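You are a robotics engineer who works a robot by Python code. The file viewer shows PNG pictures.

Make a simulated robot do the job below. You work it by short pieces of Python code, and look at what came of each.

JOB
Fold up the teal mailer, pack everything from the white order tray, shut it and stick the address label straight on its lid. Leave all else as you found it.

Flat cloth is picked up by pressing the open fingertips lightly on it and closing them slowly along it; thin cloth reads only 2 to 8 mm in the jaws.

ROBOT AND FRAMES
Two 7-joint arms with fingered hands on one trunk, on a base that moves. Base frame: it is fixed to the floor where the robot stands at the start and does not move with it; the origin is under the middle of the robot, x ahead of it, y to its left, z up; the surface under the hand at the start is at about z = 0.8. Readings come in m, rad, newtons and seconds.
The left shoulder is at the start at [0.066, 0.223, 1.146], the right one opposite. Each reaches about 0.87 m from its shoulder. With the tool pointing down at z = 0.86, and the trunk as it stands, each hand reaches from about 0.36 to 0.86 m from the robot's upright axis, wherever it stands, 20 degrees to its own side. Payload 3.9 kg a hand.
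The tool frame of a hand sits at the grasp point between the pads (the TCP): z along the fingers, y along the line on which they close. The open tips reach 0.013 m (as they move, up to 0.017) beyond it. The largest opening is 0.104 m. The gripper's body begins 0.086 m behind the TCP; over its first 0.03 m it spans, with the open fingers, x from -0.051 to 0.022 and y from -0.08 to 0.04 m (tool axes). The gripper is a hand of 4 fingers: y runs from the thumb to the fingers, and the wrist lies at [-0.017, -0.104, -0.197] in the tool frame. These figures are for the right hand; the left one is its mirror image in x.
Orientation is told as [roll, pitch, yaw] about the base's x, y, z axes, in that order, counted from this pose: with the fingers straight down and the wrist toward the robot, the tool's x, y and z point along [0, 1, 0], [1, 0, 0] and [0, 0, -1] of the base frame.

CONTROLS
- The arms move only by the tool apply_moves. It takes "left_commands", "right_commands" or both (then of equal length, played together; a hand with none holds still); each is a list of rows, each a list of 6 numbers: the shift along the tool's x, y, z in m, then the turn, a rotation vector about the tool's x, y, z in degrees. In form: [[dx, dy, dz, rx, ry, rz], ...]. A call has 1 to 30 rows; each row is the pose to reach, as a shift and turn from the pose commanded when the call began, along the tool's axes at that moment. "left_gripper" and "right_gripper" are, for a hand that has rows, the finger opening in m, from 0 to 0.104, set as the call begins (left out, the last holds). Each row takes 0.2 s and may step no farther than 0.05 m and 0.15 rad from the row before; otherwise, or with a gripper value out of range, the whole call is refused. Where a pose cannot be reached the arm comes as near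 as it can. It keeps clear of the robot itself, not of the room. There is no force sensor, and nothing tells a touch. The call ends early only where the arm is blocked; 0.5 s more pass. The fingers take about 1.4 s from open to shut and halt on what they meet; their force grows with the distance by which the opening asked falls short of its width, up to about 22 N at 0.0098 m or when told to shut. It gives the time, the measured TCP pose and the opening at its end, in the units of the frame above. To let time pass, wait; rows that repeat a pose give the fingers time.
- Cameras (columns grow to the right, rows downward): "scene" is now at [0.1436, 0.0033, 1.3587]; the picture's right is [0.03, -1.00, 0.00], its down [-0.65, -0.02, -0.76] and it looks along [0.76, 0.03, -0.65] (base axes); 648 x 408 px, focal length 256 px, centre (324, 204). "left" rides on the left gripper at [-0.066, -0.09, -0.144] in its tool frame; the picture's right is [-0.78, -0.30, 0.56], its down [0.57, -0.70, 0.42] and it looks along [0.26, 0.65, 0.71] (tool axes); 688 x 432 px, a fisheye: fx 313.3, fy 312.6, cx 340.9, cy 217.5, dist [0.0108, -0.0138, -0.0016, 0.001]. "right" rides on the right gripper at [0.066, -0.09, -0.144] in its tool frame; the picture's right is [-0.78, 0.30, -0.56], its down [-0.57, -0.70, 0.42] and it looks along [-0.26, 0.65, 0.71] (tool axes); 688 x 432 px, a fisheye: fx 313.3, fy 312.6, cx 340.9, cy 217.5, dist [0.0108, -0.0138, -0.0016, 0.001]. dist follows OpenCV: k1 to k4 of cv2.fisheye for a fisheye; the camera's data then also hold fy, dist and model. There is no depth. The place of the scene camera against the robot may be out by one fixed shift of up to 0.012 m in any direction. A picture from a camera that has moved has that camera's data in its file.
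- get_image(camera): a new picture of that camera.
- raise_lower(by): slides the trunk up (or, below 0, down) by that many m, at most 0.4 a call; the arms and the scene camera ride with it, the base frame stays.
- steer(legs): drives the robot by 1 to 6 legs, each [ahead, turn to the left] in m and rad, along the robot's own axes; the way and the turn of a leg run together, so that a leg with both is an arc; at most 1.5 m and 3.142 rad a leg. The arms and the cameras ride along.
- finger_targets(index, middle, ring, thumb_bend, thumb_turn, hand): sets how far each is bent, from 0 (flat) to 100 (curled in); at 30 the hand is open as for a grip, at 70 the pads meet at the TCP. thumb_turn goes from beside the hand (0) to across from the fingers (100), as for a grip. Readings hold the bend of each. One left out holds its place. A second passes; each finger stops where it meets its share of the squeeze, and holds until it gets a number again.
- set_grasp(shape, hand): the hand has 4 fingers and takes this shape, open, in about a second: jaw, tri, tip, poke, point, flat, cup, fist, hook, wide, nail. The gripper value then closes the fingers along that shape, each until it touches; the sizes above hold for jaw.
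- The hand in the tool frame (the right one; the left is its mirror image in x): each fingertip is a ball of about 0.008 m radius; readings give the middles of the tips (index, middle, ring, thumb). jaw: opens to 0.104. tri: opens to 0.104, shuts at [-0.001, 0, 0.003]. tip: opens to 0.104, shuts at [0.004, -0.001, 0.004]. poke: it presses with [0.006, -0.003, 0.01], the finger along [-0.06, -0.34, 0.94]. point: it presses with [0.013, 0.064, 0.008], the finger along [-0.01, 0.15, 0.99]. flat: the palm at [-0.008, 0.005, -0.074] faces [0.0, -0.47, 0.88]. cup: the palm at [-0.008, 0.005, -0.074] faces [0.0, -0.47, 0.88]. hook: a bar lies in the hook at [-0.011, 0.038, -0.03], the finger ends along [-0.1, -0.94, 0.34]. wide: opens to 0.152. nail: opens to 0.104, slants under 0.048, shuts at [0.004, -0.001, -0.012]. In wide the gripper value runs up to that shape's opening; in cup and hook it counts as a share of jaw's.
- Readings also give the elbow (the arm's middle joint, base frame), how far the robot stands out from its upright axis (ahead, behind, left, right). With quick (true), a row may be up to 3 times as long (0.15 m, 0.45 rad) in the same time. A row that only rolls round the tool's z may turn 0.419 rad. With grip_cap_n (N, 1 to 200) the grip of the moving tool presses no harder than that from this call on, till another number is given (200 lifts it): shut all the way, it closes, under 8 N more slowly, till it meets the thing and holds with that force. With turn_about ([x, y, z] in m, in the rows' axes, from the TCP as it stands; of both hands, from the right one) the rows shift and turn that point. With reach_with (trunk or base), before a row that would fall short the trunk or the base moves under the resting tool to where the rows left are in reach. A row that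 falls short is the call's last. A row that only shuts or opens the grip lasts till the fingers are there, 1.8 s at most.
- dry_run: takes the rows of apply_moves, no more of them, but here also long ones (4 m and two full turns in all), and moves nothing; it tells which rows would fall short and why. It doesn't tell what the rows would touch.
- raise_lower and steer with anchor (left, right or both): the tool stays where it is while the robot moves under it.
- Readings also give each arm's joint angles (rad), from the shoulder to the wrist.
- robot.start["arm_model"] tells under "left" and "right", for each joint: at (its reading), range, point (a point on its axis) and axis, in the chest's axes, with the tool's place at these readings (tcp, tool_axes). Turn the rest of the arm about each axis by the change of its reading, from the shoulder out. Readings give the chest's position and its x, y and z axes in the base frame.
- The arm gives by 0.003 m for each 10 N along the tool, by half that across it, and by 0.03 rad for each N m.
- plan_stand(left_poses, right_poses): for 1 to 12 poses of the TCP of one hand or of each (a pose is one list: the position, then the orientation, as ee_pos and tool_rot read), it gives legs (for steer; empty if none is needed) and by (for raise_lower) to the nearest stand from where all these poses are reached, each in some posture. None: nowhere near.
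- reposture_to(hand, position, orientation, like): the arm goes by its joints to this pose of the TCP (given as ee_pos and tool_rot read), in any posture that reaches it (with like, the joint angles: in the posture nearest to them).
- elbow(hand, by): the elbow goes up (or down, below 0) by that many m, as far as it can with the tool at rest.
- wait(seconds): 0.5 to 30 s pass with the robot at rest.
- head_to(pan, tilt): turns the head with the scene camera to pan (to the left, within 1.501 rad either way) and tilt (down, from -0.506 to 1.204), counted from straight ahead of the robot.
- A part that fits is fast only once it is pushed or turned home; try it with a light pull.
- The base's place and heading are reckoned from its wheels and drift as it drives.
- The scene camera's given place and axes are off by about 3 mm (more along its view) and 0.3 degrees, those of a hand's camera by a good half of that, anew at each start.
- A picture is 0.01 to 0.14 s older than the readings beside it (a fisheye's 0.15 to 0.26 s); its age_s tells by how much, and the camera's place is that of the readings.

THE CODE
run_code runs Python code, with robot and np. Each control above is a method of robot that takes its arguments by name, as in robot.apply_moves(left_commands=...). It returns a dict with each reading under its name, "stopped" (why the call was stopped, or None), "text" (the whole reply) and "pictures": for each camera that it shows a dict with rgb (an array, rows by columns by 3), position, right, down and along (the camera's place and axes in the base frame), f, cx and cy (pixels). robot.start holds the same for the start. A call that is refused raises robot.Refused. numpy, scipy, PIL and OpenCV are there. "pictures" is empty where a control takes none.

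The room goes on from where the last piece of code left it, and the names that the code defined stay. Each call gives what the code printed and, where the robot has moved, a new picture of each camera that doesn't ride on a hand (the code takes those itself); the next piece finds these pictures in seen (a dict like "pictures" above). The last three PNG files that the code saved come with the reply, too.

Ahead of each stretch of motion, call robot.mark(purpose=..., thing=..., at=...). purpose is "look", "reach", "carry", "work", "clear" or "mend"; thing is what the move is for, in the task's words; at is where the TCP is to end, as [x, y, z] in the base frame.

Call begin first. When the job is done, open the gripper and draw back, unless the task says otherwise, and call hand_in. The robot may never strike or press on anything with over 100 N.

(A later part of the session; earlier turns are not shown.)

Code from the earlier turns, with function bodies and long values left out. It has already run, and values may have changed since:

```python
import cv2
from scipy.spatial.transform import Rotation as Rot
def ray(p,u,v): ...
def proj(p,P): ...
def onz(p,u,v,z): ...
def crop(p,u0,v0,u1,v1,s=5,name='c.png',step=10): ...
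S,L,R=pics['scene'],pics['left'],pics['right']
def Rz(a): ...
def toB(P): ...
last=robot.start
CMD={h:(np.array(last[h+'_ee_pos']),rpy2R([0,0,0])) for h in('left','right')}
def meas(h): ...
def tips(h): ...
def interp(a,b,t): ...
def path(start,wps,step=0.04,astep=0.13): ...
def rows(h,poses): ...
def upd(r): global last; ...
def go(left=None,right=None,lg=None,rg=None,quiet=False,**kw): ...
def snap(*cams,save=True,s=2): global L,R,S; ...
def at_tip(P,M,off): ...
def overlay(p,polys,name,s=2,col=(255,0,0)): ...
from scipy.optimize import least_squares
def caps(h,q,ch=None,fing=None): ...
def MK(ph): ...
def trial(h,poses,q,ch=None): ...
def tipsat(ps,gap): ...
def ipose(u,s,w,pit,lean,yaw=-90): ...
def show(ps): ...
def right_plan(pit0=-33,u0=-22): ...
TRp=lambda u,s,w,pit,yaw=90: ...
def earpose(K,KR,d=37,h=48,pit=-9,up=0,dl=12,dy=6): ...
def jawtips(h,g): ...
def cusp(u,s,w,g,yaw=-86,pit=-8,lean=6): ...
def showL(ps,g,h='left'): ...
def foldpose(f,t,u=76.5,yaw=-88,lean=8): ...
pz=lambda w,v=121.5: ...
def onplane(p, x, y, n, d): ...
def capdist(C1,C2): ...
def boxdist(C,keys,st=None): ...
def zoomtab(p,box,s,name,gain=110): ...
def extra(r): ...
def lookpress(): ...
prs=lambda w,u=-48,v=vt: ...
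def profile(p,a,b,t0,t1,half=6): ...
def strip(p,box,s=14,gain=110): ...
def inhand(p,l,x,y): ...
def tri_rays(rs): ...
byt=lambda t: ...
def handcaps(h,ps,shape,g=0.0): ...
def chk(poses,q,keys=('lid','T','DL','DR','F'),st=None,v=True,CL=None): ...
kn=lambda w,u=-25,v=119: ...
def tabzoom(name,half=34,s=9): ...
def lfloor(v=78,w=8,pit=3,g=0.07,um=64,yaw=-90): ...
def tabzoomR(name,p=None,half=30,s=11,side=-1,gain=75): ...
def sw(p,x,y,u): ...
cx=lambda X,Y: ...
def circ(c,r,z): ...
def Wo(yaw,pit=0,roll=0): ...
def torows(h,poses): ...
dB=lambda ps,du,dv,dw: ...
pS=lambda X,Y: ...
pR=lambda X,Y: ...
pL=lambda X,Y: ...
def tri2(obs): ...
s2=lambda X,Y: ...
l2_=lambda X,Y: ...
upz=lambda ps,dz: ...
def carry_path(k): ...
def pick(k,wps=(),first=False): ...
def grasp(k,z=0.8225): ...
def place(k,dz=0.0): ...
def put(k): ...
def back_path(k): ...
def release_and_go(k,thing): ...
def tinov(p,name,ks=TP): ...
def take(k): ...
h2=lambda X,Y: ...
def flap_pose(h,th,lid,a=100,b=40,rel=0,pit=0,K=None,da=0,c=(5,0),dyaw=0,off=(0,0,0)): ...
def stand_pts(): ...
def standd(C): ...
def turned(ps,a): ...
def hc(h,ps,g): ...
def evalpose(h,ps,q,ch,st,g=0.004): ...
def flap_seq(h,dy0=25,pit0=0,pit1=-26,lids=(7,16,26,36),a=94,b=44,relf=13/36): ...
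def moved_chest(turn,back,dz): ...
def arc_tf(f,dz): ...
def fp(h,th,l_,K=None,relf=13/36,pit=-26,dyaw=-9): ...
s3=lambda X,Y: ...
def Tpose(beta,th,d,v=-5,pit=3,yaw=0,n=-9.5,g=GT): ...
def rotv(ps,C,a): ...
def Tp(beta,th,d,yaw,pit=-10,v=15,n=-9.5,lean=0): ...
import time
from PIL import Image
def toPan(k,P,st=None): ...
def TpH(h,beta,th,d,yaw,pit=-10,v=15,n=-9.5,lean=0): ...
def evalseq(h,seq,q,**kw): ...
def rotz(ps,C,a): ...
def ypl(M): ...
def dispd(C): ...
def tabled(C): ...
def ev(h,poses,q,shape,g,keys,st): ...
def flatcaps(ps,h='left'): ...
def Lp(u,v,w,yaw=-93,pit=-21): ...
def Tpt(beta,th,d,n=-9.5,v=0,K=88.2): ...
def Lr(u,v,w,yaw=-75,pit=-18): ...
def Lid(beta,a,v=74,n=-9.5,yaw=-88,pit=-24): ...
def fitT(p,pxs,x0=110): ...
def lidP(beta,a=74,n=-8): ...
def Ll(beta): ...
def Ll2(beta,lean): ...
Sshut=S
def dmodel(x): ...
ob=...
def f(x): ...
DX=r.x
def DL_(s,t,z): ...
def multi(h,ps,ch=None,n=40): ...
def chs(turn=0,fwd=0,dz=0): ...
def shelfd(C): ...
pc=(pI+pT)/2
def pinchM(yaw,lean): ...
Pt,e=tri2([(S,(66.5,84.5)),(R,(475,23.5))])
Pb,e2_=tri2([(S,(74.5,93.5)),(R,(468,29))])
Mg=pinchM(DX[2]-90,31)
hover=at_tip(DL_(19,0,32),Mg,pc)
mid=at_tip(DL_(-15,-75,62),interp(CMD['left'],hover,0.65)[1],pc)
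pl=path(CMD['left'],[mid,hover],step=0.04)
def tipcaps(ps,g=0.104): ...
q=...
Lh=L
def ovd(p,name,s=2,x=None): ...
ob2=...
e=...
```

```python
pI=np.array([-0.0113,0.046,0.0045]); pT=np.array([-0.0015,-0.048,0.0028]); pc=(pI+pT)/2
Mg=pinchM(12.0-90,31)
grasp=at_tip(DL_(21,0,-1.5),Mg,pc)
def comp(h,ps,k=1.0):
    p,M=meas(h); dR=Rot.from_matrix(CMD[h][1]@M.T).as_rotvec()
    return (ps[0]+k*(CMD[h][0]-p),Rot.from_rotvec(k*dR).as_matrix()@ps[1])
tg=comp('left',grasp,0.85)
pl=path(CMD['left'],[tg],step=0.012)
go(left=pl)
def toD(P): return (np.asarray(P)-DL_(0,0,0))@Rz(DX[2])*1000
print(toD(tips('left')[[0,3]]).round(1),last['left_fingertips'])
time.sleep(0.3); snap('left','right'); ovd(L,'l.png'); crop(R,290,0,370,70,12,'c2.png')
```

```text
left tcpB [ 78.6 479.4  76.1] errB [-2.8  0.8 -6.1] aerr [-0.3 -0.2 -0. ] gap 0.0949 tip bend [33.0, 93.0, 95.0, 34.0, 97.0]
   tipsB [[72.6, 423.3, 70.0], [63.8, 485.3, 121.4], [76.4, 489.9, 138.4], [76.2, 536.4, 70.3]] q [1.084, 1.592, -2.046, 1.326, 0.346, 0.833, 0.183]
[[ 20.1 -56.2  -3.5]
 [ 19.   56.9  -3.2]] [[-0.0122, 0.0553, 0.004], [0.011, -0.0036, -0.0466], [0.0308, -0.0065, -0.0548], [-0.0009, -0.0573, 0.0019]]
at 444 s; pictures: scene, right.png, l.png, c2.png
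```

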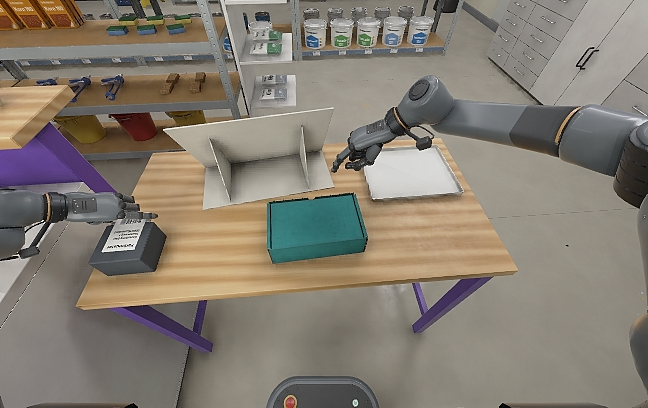

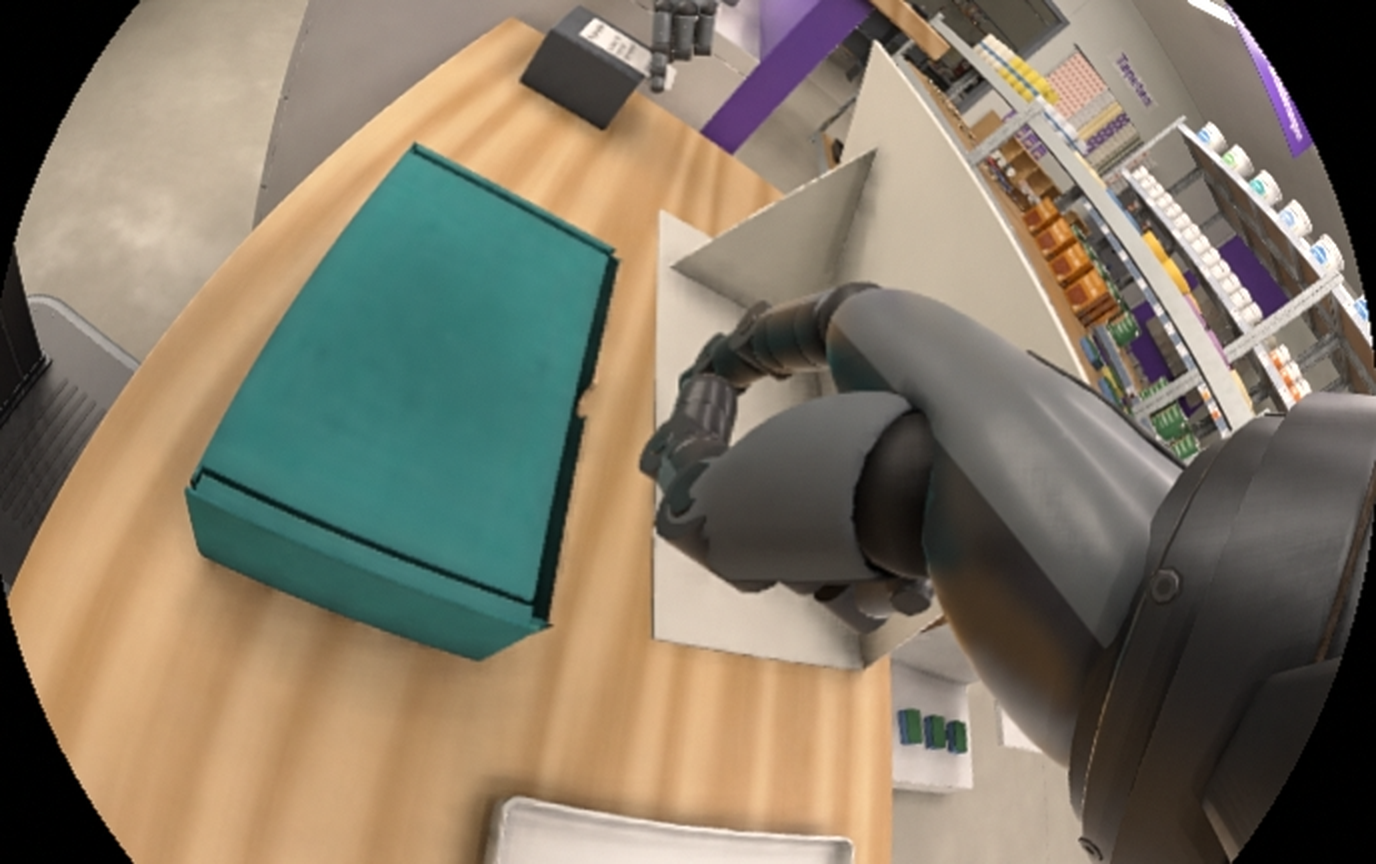

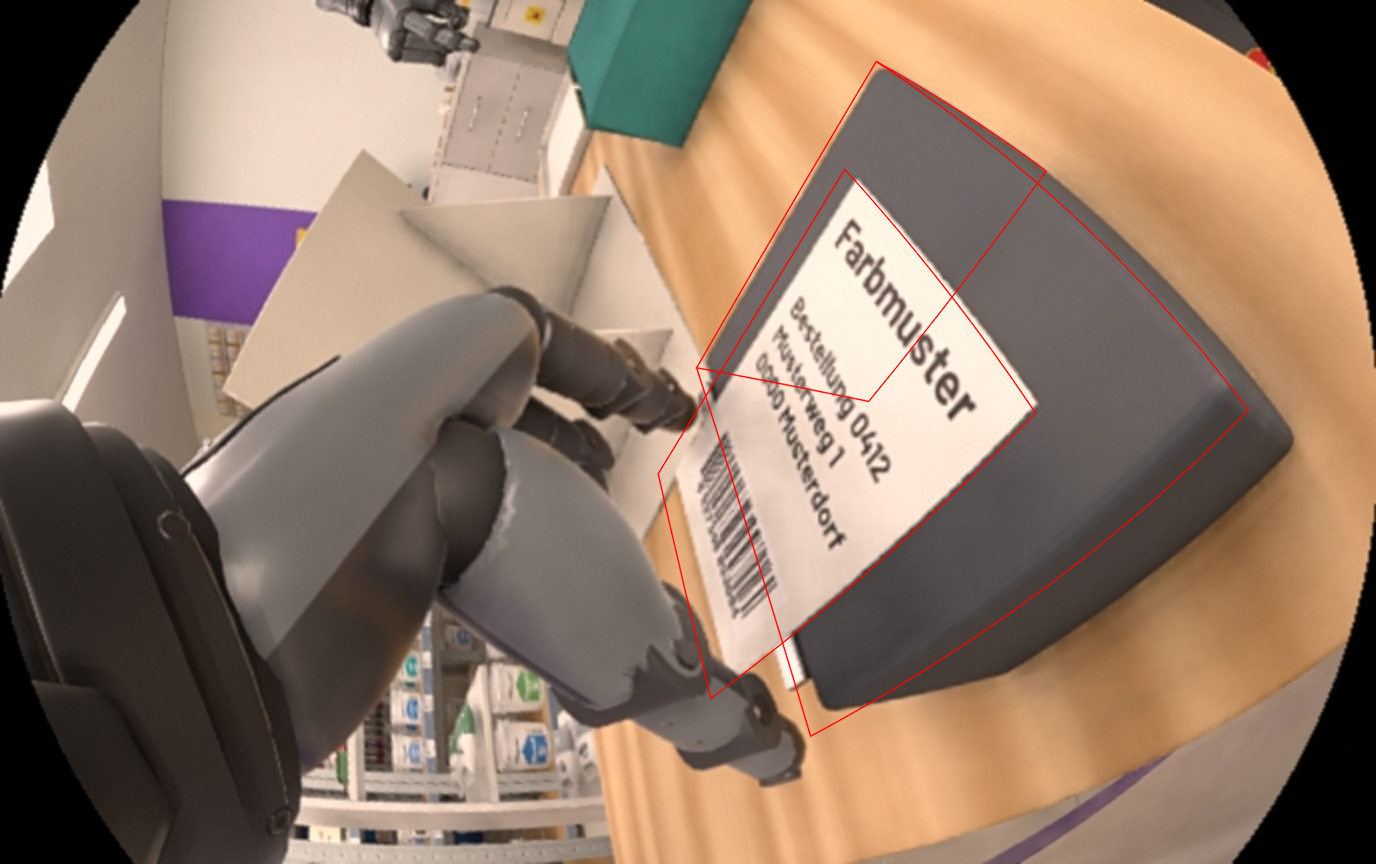

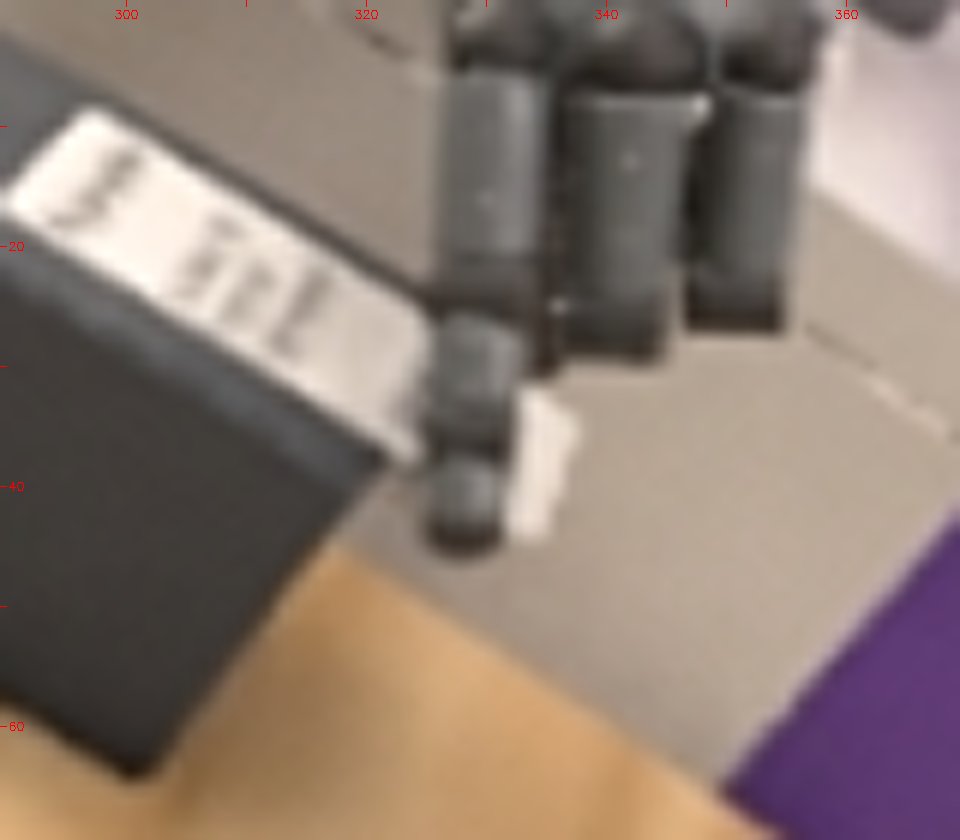

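```python
La_=L; time.sleep(0.6); snap('left'); print(np.array(La_['position']),np.array(L['position']),La_.get('age_s'),L.get('age_s'))
p,M=meas('left'); print('cam by readings',p+M@np.array([-0.066,-0.09,-0.144]))
ovd(L,'l.png'); crop(L,320,170,440,400,5,'c.png')
```

```text
[0.445  0.3622 0.9623] [0.445  0.3622 0.9623] 0.24 0.24
cam by readings [0.4439979  0.36248449 0.96327235]
at 444 s; pictures: left.png, l.png, c.png
```

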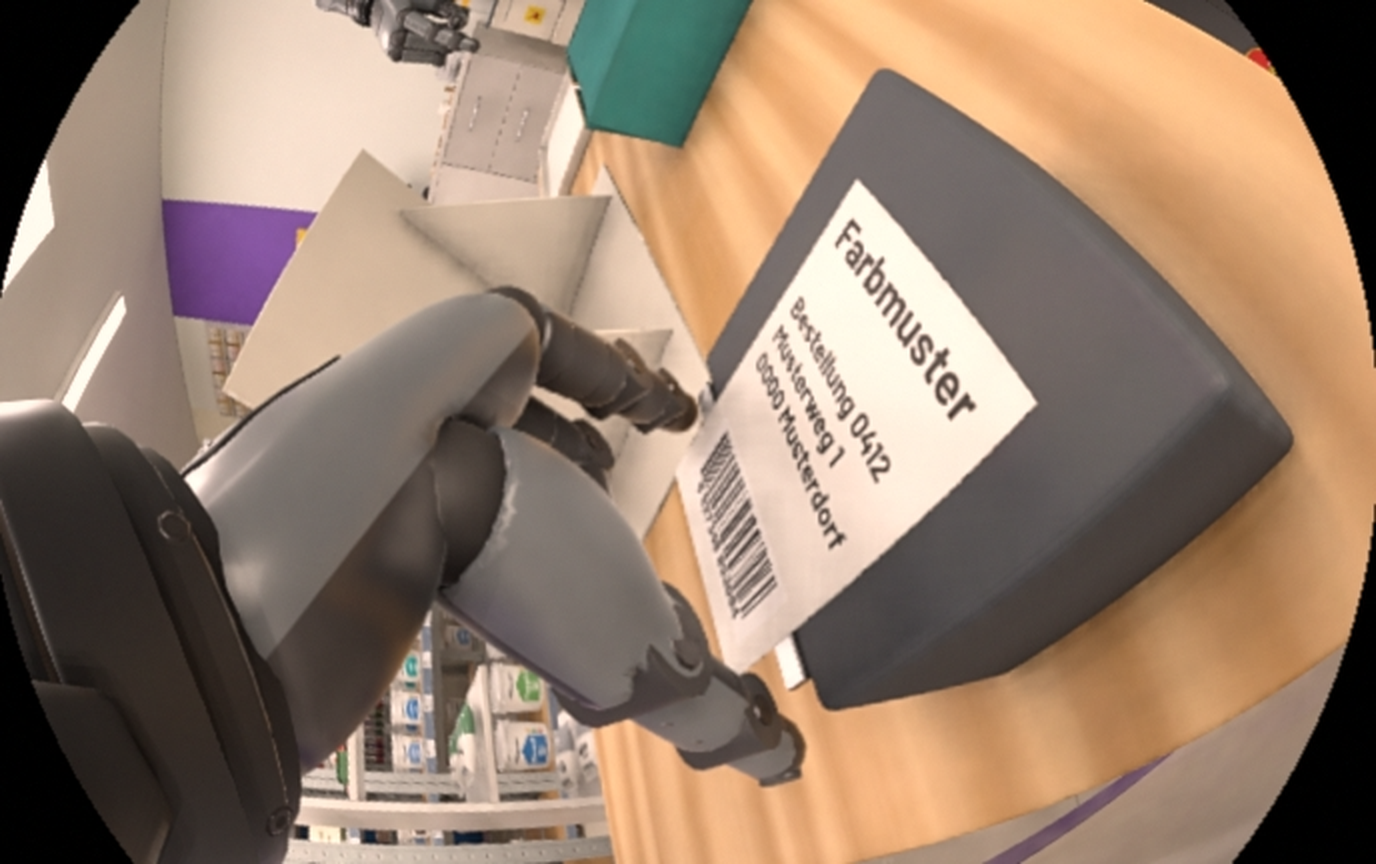

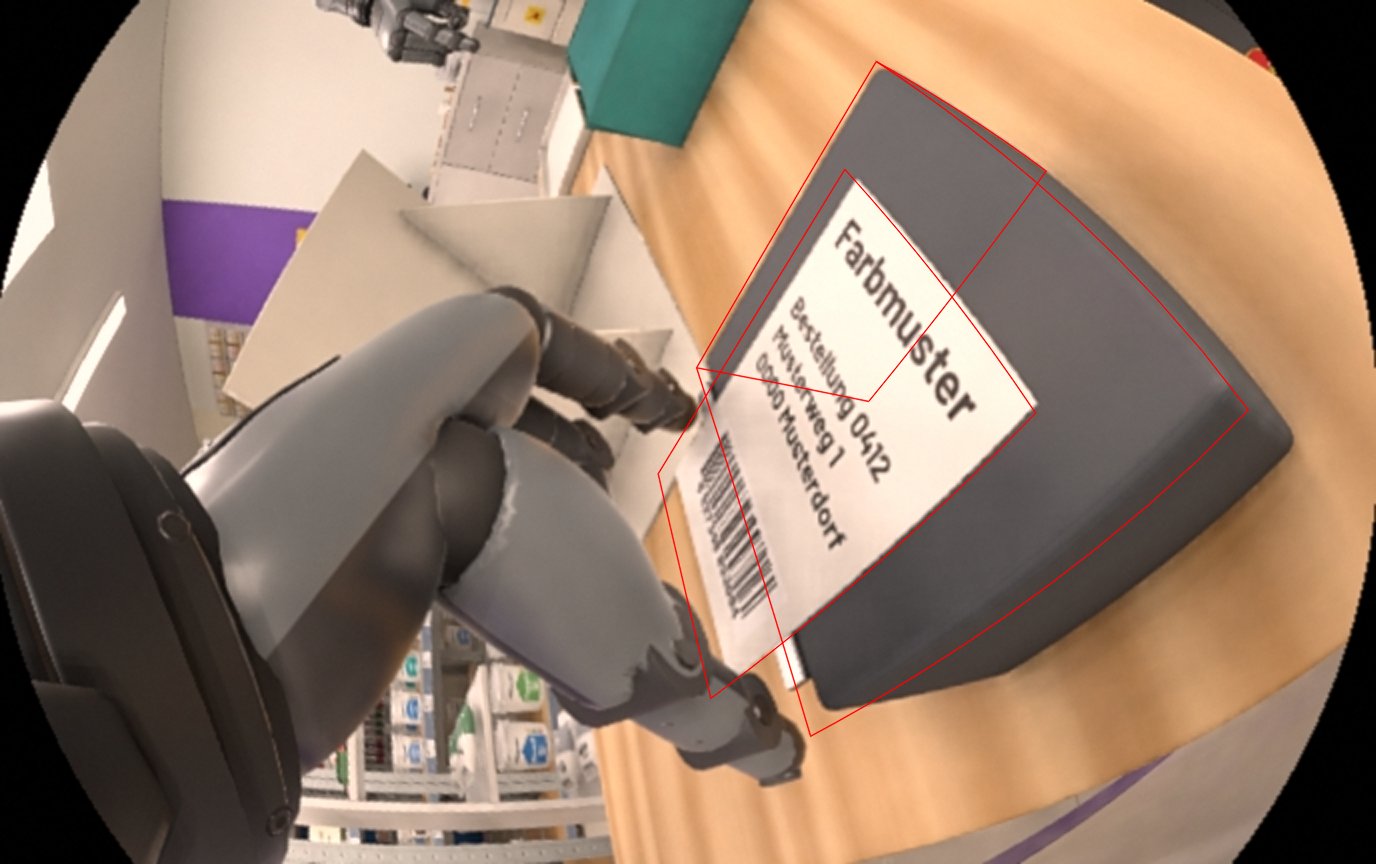

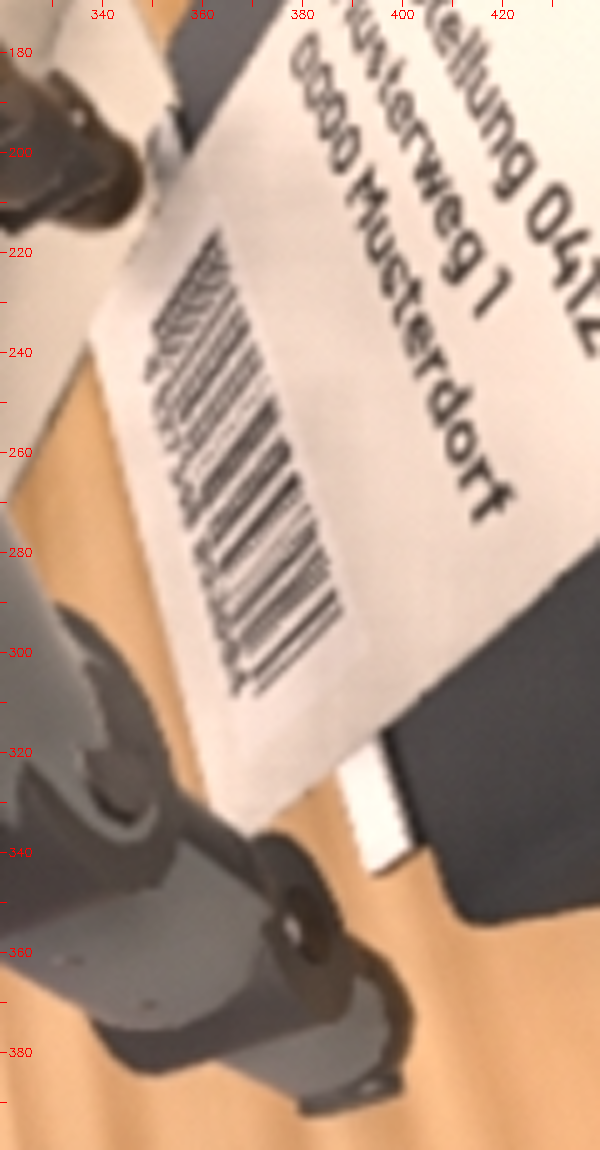

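```python
from scipy.ndimage import map_coordinates, gaussian_filter
LW,LL=0.0770,0.1143
def lab_corners(T,w=None,l=None):
    w=w or LW; l=l or LL   # label frame: origin centre, x toward the barcode end, y to the left
    return np.array([T[0]+T[1]@np.array([a*l/2,b*w/2,0]) for a,b in((-1,-1),(-1,1),(1,1),(1,-1))])  # nr, nl, fl, fr
def edge_pts(p,T,rng_=5,n=24,skip=None,chan=2,thr=6):
    g=gaussian_filter(p['rgb'][:,:,chan].astype(float),0.6); c=lab_corners(T); cen=proj(p,T[0]); out=[]
    for k in range(4):
        a,b=c[k],c[(k+1)%4]
        for t in np.linspace(0.06,0.94,n):
            if skip and skip(k,t): continue
            u=proj(p,a+(b-a)*t); d=proj(p,a+(b-a)*(t+0.01))-u; d/=np.linalg.norm(d); nn=np.array([-d[1],d[0]]); nn*=np.sign(nn@(u-cen))
            s=np.linspace(-rng_,rng_,int(rng_*8+1)); P=u+s[:,None]*nn; v=map_coordinates(g,[P[:,1],P[:,0]],order=1)
            gr=-np.gradient(v,s); i=gr.argmax()
            if gr[i]>thr and 1<i<len(s)-2:
                w=np.clip(gr-0.6*gr[i],0,None)*(np.abs(s-s[i])<1.5); out.append((k,u+nn*(w@s/w.sum())))
    return out
def fit_label(p,T,E):
    rays=[(k,)+tuple(ray(p,*uv)) for k,uv in E]
    def mk(x): return (T[0]+x[:3]/1000,Rot.from_rotvec(np.radians(x[3:])).as_matrix()@T[1])
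    def f(x):
        c=lab_corners(mk(x)); r=[]
        for k,o,d in rays:
            nn=np.cross(c[k]-o,c[(k+1)%4]-o); r.append(313*nn@d/np.linalg.norm(nn)/np.linalg.norm(d))
        return np.array(r)
    r=least_squares(f,np.zeros(6),loss='cauchy',f_scale=0.4); return mk(r.x),np.median(np.abs(r.fun))
def fit_corners(p,T,px):
    def mk(x): return (T[0]+x[:3]/1000,Rot.from_rotvec(np.radians(x[3:])).as_matrix()@T[1])
    r=least_squares(lambda x:np.concatenate([proj(p,lab_corners(mk(x))[k])-np.array(uv) for k,uv in px.items()]+[x[3:]*0.05]),np.zeros(6)); return mk(r.x)
def show_label(p,T,name,E=(),s=2):
    c=lab_corners(T); overlay(p,[[toB(x) for x in list(c)+[c[0]]]],name,s)
    im=np.array(Image.open(name))
    for k,uv in E: cv2.circle(im,tuple(int(round((x+.5)*s-.5)) for x in uv),2,(0,0,255),-1)
    Image.fromarray(im).save(name)
def cam_tool(p,h='left'):
    """tool pose that belongs to this picture's camera data"""
    C=np.c_[p['right'],p['down'],p['along']]; M=C@CT[h][1].T; return np.array(p['position'])-M@CT[h][0],M
p,M=meas('left'); CT={'left':((np.array(L['position'])-p)@M,M.T@np.c_[L['right'],L['down'],L['along']])}; print(CT)
T0=(DL_(33.3-57.2,0,0.5),Rz(12))
for pic,px in((Lh,{0:(453.8,100.8),1:(544.8,195.3),2:(404.3,330.3),3:(367.3,236)}),(L,{0:(429,89.5),1:(518.3,202),3:(337.3,236.5),2:(365,339)})):
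    T=fit_corners(pic,T0,px)
    for it in range(2): E=edge_pts(pic,T,3); T,res=fit_label(pic,T,E)
    print('label vs model',((T[0]-T0[0])@Rz(12)*1000).round(1),np.degrees(Rot.from_matrix(T0[1].T@T[1]).as_rotvec()).round(2),round(res,2),len(E))
Tl=T; show_label(L,Tl,'l.png',E)
print('tips in label frame',((tips('left')[[0,3]]-Tl[0])@Tl[1]*1000).round(1))
print('tips px',proj(L,tips('left')[[0,3]]).round(1))
```

```text
{'left': (array([-0.06576381, -0.08950273, -0.14268564]), array([[-0.77546405,  0.57230282,  0.26666662],
       [-0.293889  , -0.70099188,  0.64978603],
       [ 0.55875402,  0.42549448,  0.71168179]]))}
label vs model [-0.1 -0.4 -1.6] [0.01 0.02 0.18] 0.08 94
label vs model [ 0.9 -4.5 -6.6] [-0.23 -0.09  0.21] 0.09 91
tips in label frame [[ 42.8 -52.    2.3]
 [ 42.4  61.2   3.1]]
tips px [[337.8 205.1]
 [383.5 371.4]]
at 444 s; pictures: l.png
```

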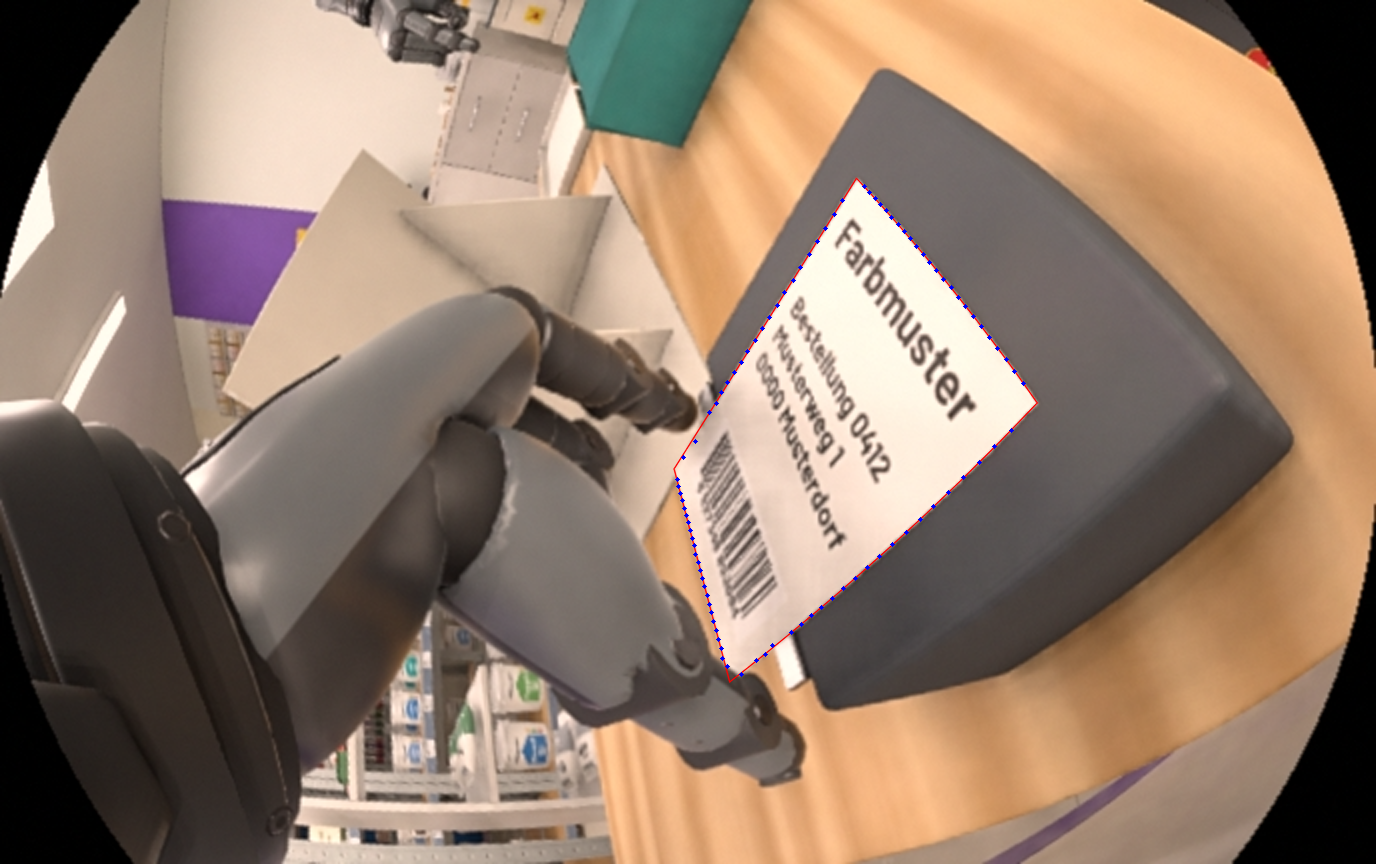

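```python
def lab_in_hand(T_guess_tool,name='l.png',skip=None,rng_=(7,4,2.5,2.5)):
    time.sleep(0.35); snap('left',save=False); p,M=cam_tool(L)
    T=(p+M@T_guess_tool[0],M@T_guess_tool[1])
    for r_ in rng_: E=edge_pts(L,T,r_,skip=skip); T,res=fit_label(L,T,E)
    Tt=((T[0]-p)@M,M.T@T[1]); ft=np.array(last['left_fingertips'])[[0,3]]
    print('res',round(res,2),len(E),'tips in label',((ft-Tt[0])@Tt[1]*1000).round(1).tolist(),'label rot vs level12',np.degrees(Rot.from_matrix(Rz(12).T@T[1]).as_rotvec()).round(1))
    show_label(L,T,name,E); return Tt,T
p,M=cam_tool(L); Tt=((Tl[0]-p)@M,M.T@Tl[1])
dlt=Rz(12)@np.array([2,-4.6,-4.7])/1000
tg=(CMD['left'][0]+dlt,CMD['left'][1])
go(left=[tg])
Tt,Tl=lab_in_hand((Tt[0]-dlt@M,Tt[1]))
```

```text
left tcpB [ 81.7 476.   72.7] errB [-1.4  2.1 -4.8] aerr [-0.2 -0.1 -0. ] gap 0.0948 tip bend [33.0, 93.0, 95.0, 34.0, 98.0]
   tipsB [[75.8, 419.9, 66.5], [67.0, 481.8, 118.0], [79.6, 486.4, 135.0], [80.6, 533.7, 67.9]] q [1.079, 1.581, -2.04, 1.328, 0.351, 0.82, 0.178]
res 0.09 84 tips in label [[45.0, -56.5, -5.2], [45.2, 57.4, -3.3]] label rot vs level12 [-0.2  0.   0.1]
at 445 s; pictures: scene, l.png
```

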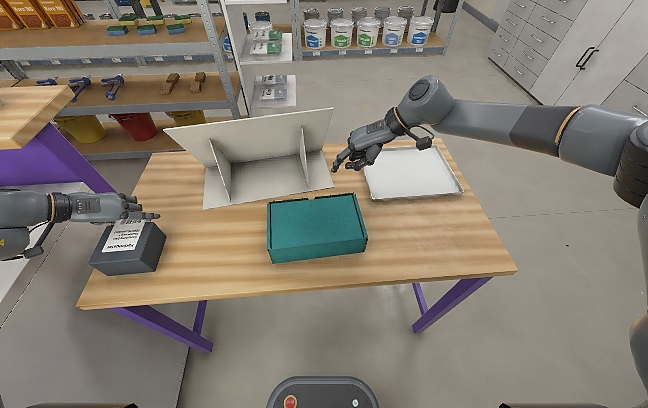

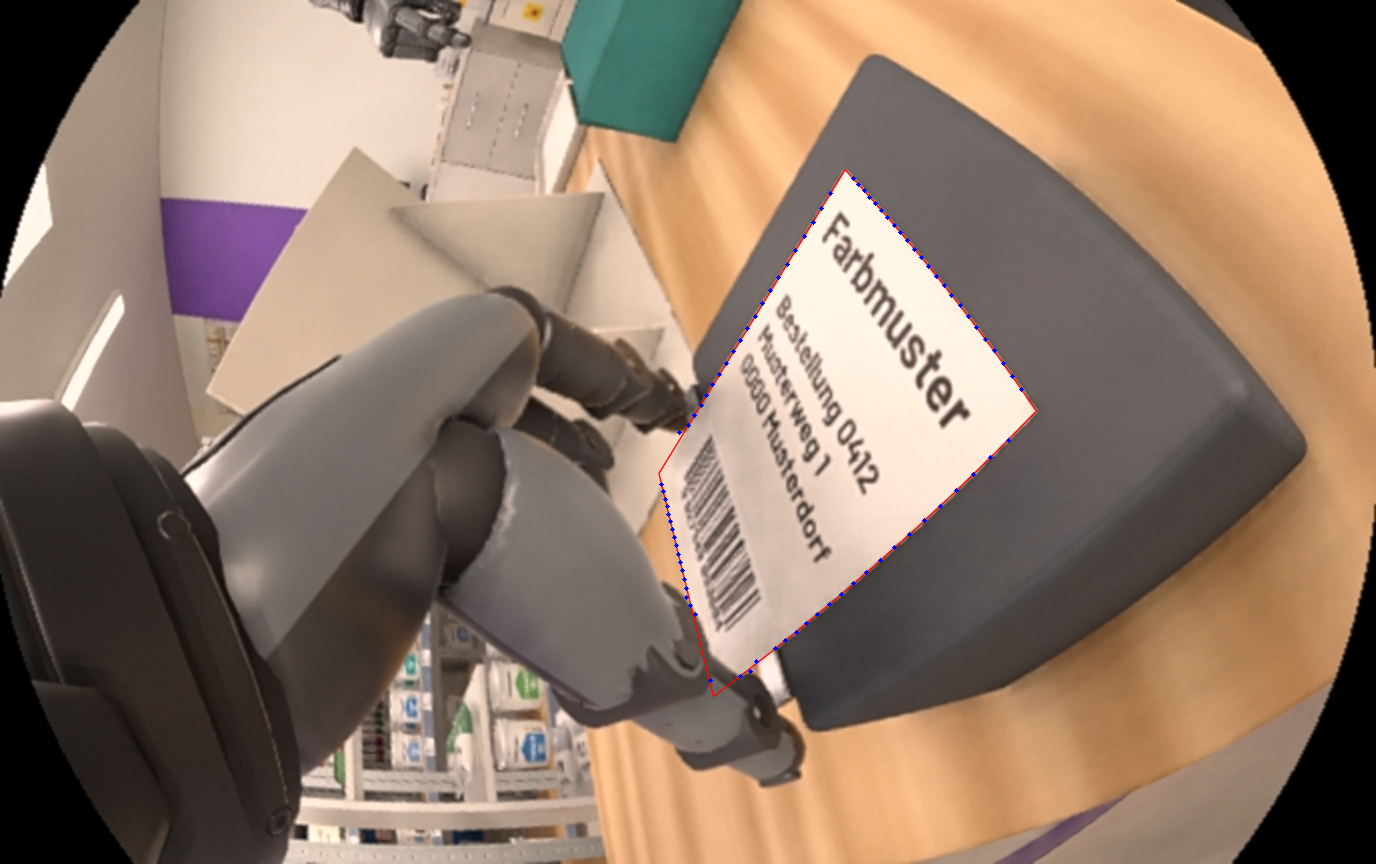

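```python
tg=upz(CMD['left'],0.0015)
robot.mark(purpose='reach',thing='address label',at=tg[0].round(3).tolist())
go(left=[tg,tg],lg=0.066,grip_cap_n=6); print(last['left_fingertips'],last['time'])
Tt,Tl=lab_in_hand(Tt); crop(L,310,170,440,400,5,'c.png')
```

```text
left tcpB [ 80.4 475.   74.8] errB [-2.7  1.  -4.2] aerr [-0.4 -0.3  0.1] gap 0.0802 tip bend [41.0, 93.0, 95.0, 40.0, 99.0]
   tipsB [[75.5, 428.9, 68.5], [65.6, 481.0, 120.1], [78.2, 485.6, 137.1], [79.8, 520.8, 69.3]] q [1.082, 1.585, -2.04, 1.332, 0.347, 0.82, 0.183]
[[-0.0109, 0.0453, 0.0044], [0.011, -0.0036, -0.0466], [0.0308, -0.0065, -0.0548], [0.0, -0.046, 0.0028]] 445.4
res 0.17 83 tips in label [[45.7, -50.2, -7.1], [47.6, 41.7, -8.4]] label rot vs level12 [ 1.6 -1.1  0.8]
at 446 s; pictures: scene, l.png, c.png
```

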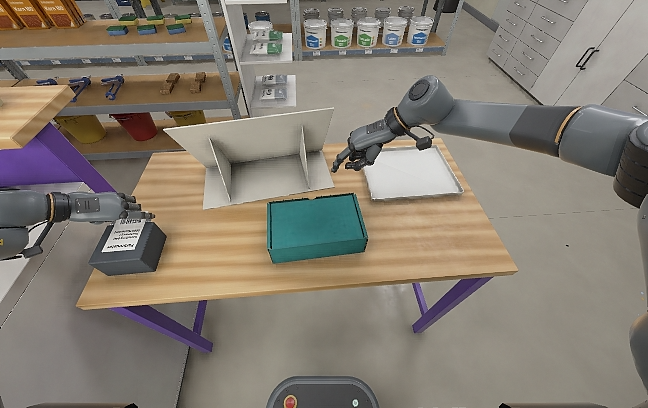

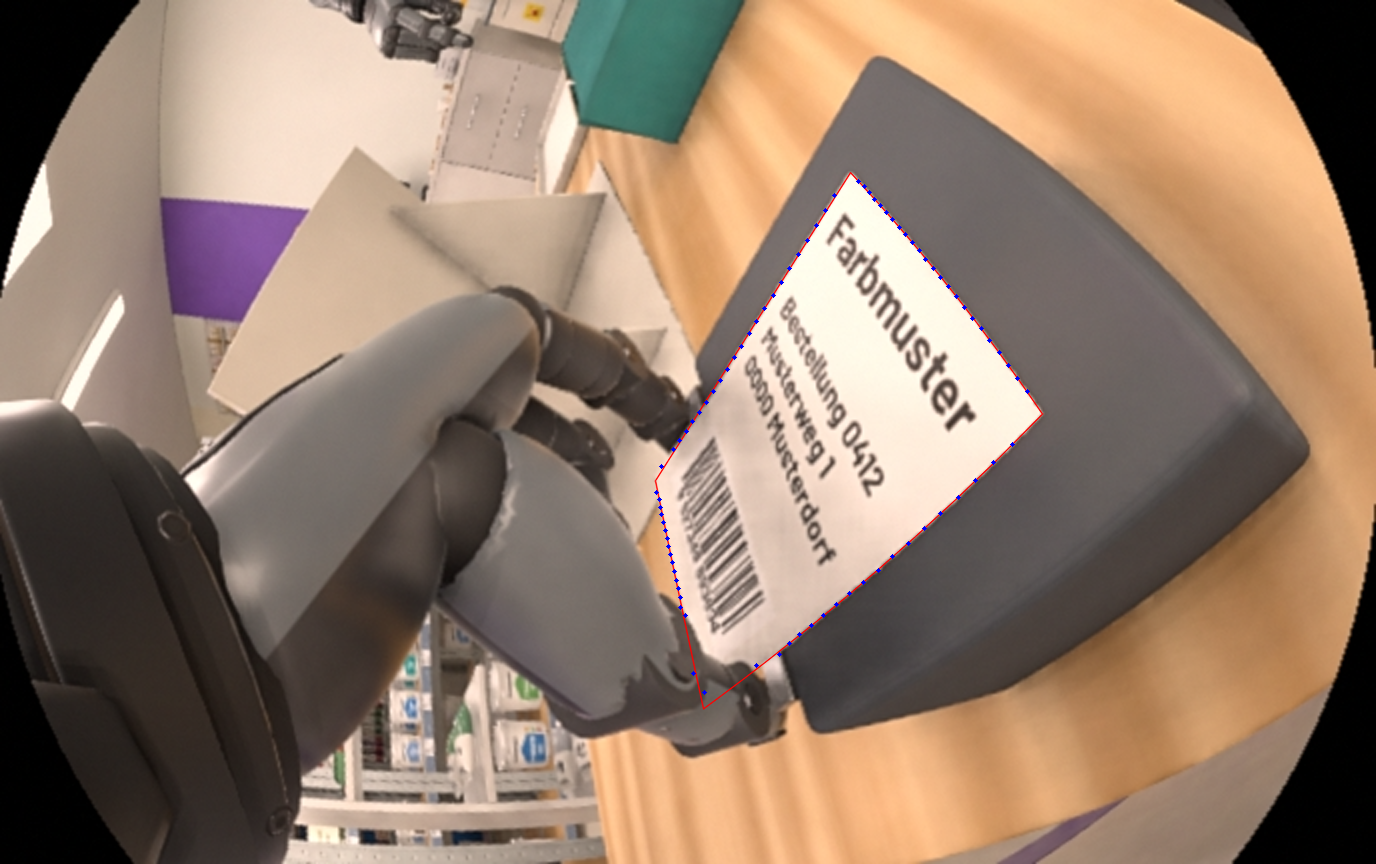

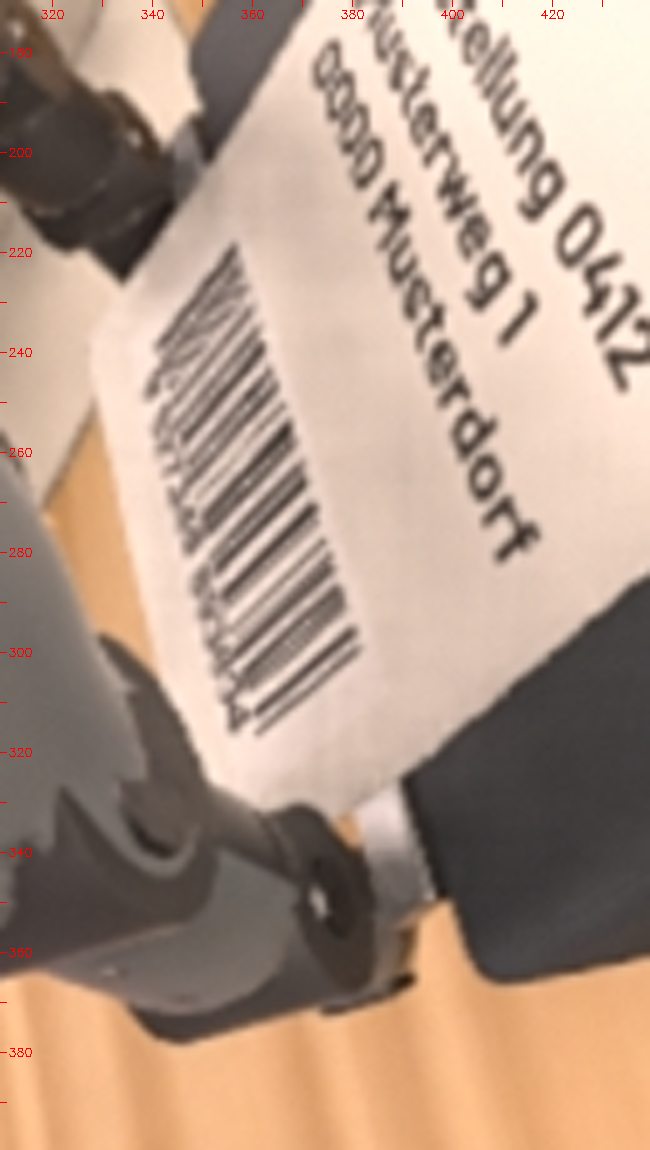

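```python
import time
r=robot.wait(seconds=0.5)
print(r['text'])
```

```text
time: 446.1
left_ee_pos: [0.6002, 0.3053, 0.8777]
left_tool_rot: [0.542, -0.066, -1.276]
left_finger_gap: 0.0714
left_shape: tip
left_bend: [45.0, 98.0, 100.0, 44.0, 100.0]
left_fingertips: [[-0.0095, 0.0399, 0.005], [0.0107, -0.0043, -0.053], [0.0297, -0.0068, -0.0614], [0.0004, -0.0402, 0.0034]]
left_joint angles: [1.082, 1.585, -2.04, 1.33, 0.347, 0.82, 0.183]
left_elbow: [0.243, 0.2553, 1.2639]
right_ee_pos: [0.7428, -0.2804, 0.9705]
right_tool_rot: [-0.001, -0.07, 1.575]
right_finger_gap: 0.0961
right_shape: point
right_bend: [30.0, 100.0, 100.0, 99.0, 87.0]
right_fingertips: [[0.0129, 0.0631, -0.0005], [-0.0113, -0.0073, -0.0562], [-0.03, -0.0095, -0.0613], [0.0174, 0.03, -0.0258]]
right_joint angles: [1.379, 0.972, -1.669, 1.236, -0.586, 0.878, 1.738]
right_elbow: [0.4949, -0.5994, 1.248]
trunk travel left (down, up): [-0.685, 0.255]
robot x, y, heading: [0.1245, -0.2582, 0.104]
stands out: [0.666, 0.235, 0.654, 0.458]
chest position: [0.1259, -0.2547, 1.2349]
chest axes: [[0.9939, 0.1104, -0.0002], [-0.1104, 0.9939, -0.0005], [0.0001, 0.0006, 1.0]]
head pan, tilt: [0.0, 0.901]
at 446 s; pictures: scene
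```

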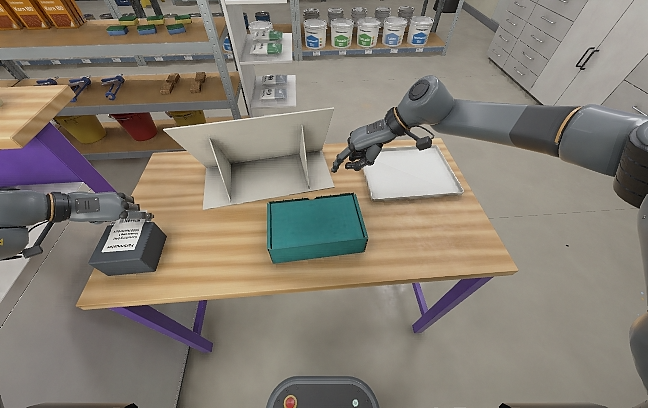

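```python
upd(r)
time.sleep(0.3)
snap('left','scene')
```

```text
at 446 s; pictures: left.png, scene.png
```

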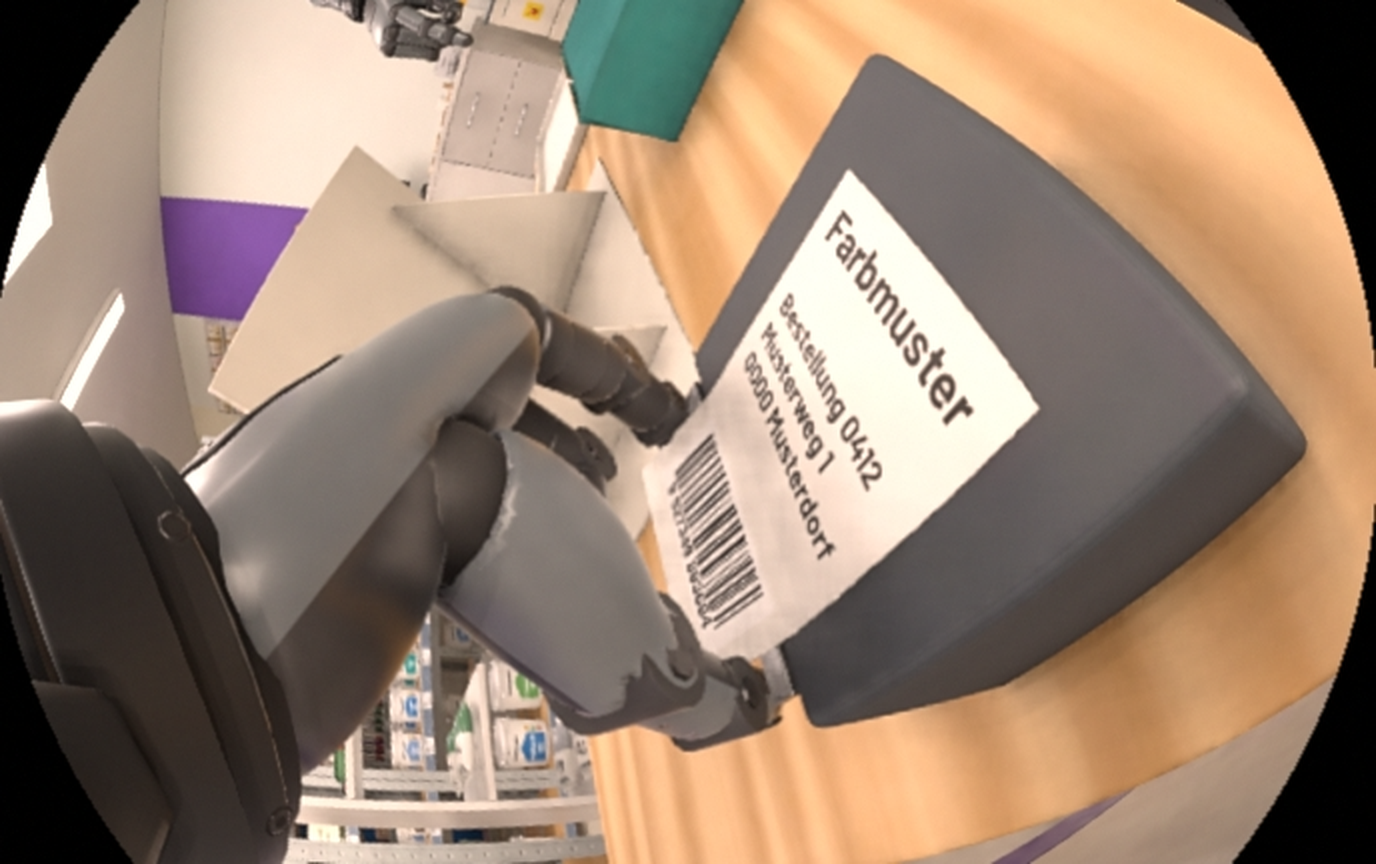

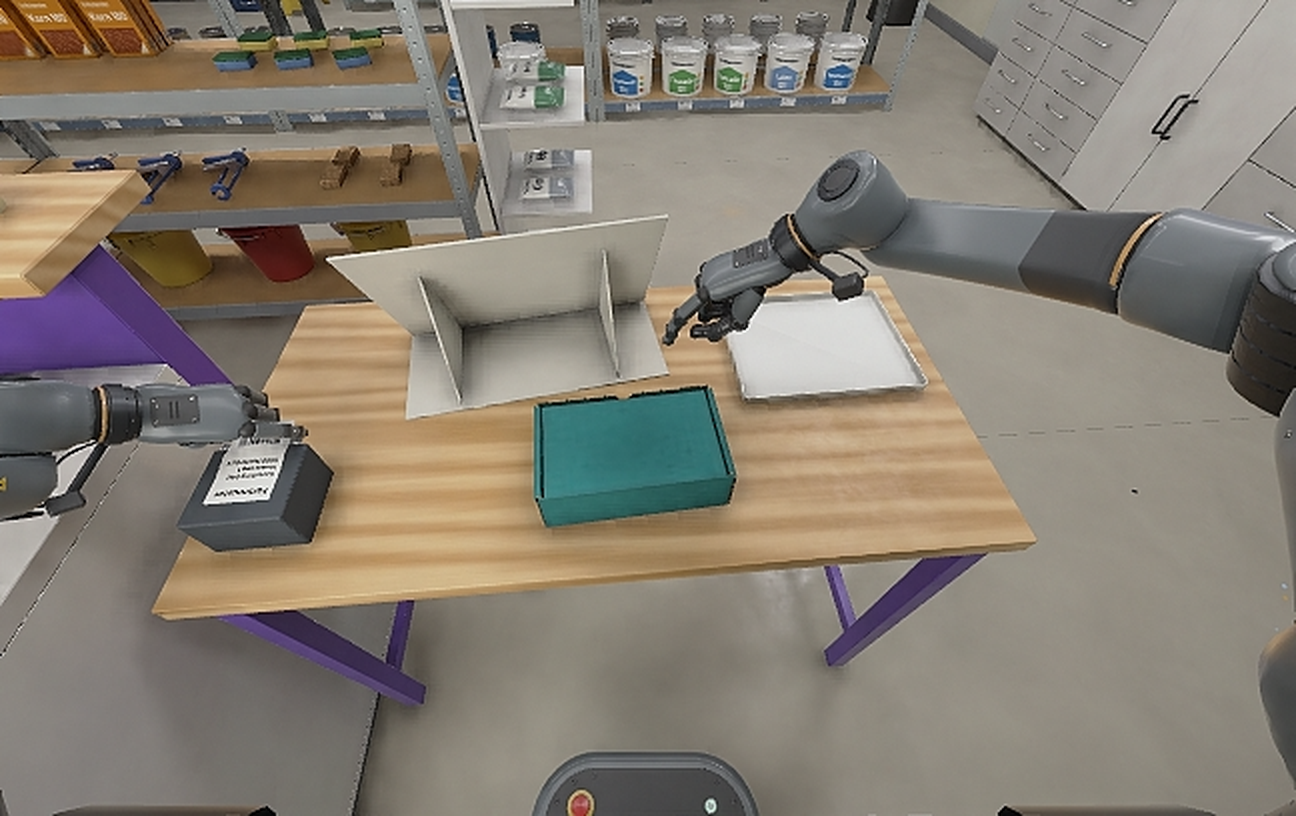

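```python
Tt0,Tl0=Tt,Tl
Tt1,Tl1=lab_in_hand(Tt)
crop(L,290,160,420,380,5,'a.png')
print(toD(Tl1[0]).round(1), toD(Tl0[0]).round(1))
print(LW,LL)
```

```text
res 0.12 64 tips in label [[47.2, -44.4, -7.6], [49.3, 36.3, -9.1]] label rot vs level12 [ 2.1 -0.9  0.9]
[-24.5   0.3   2.4] [-24.2   1.    1.7]
0.077 0.1143
at 446 s; pictures: l.png, a.png
```

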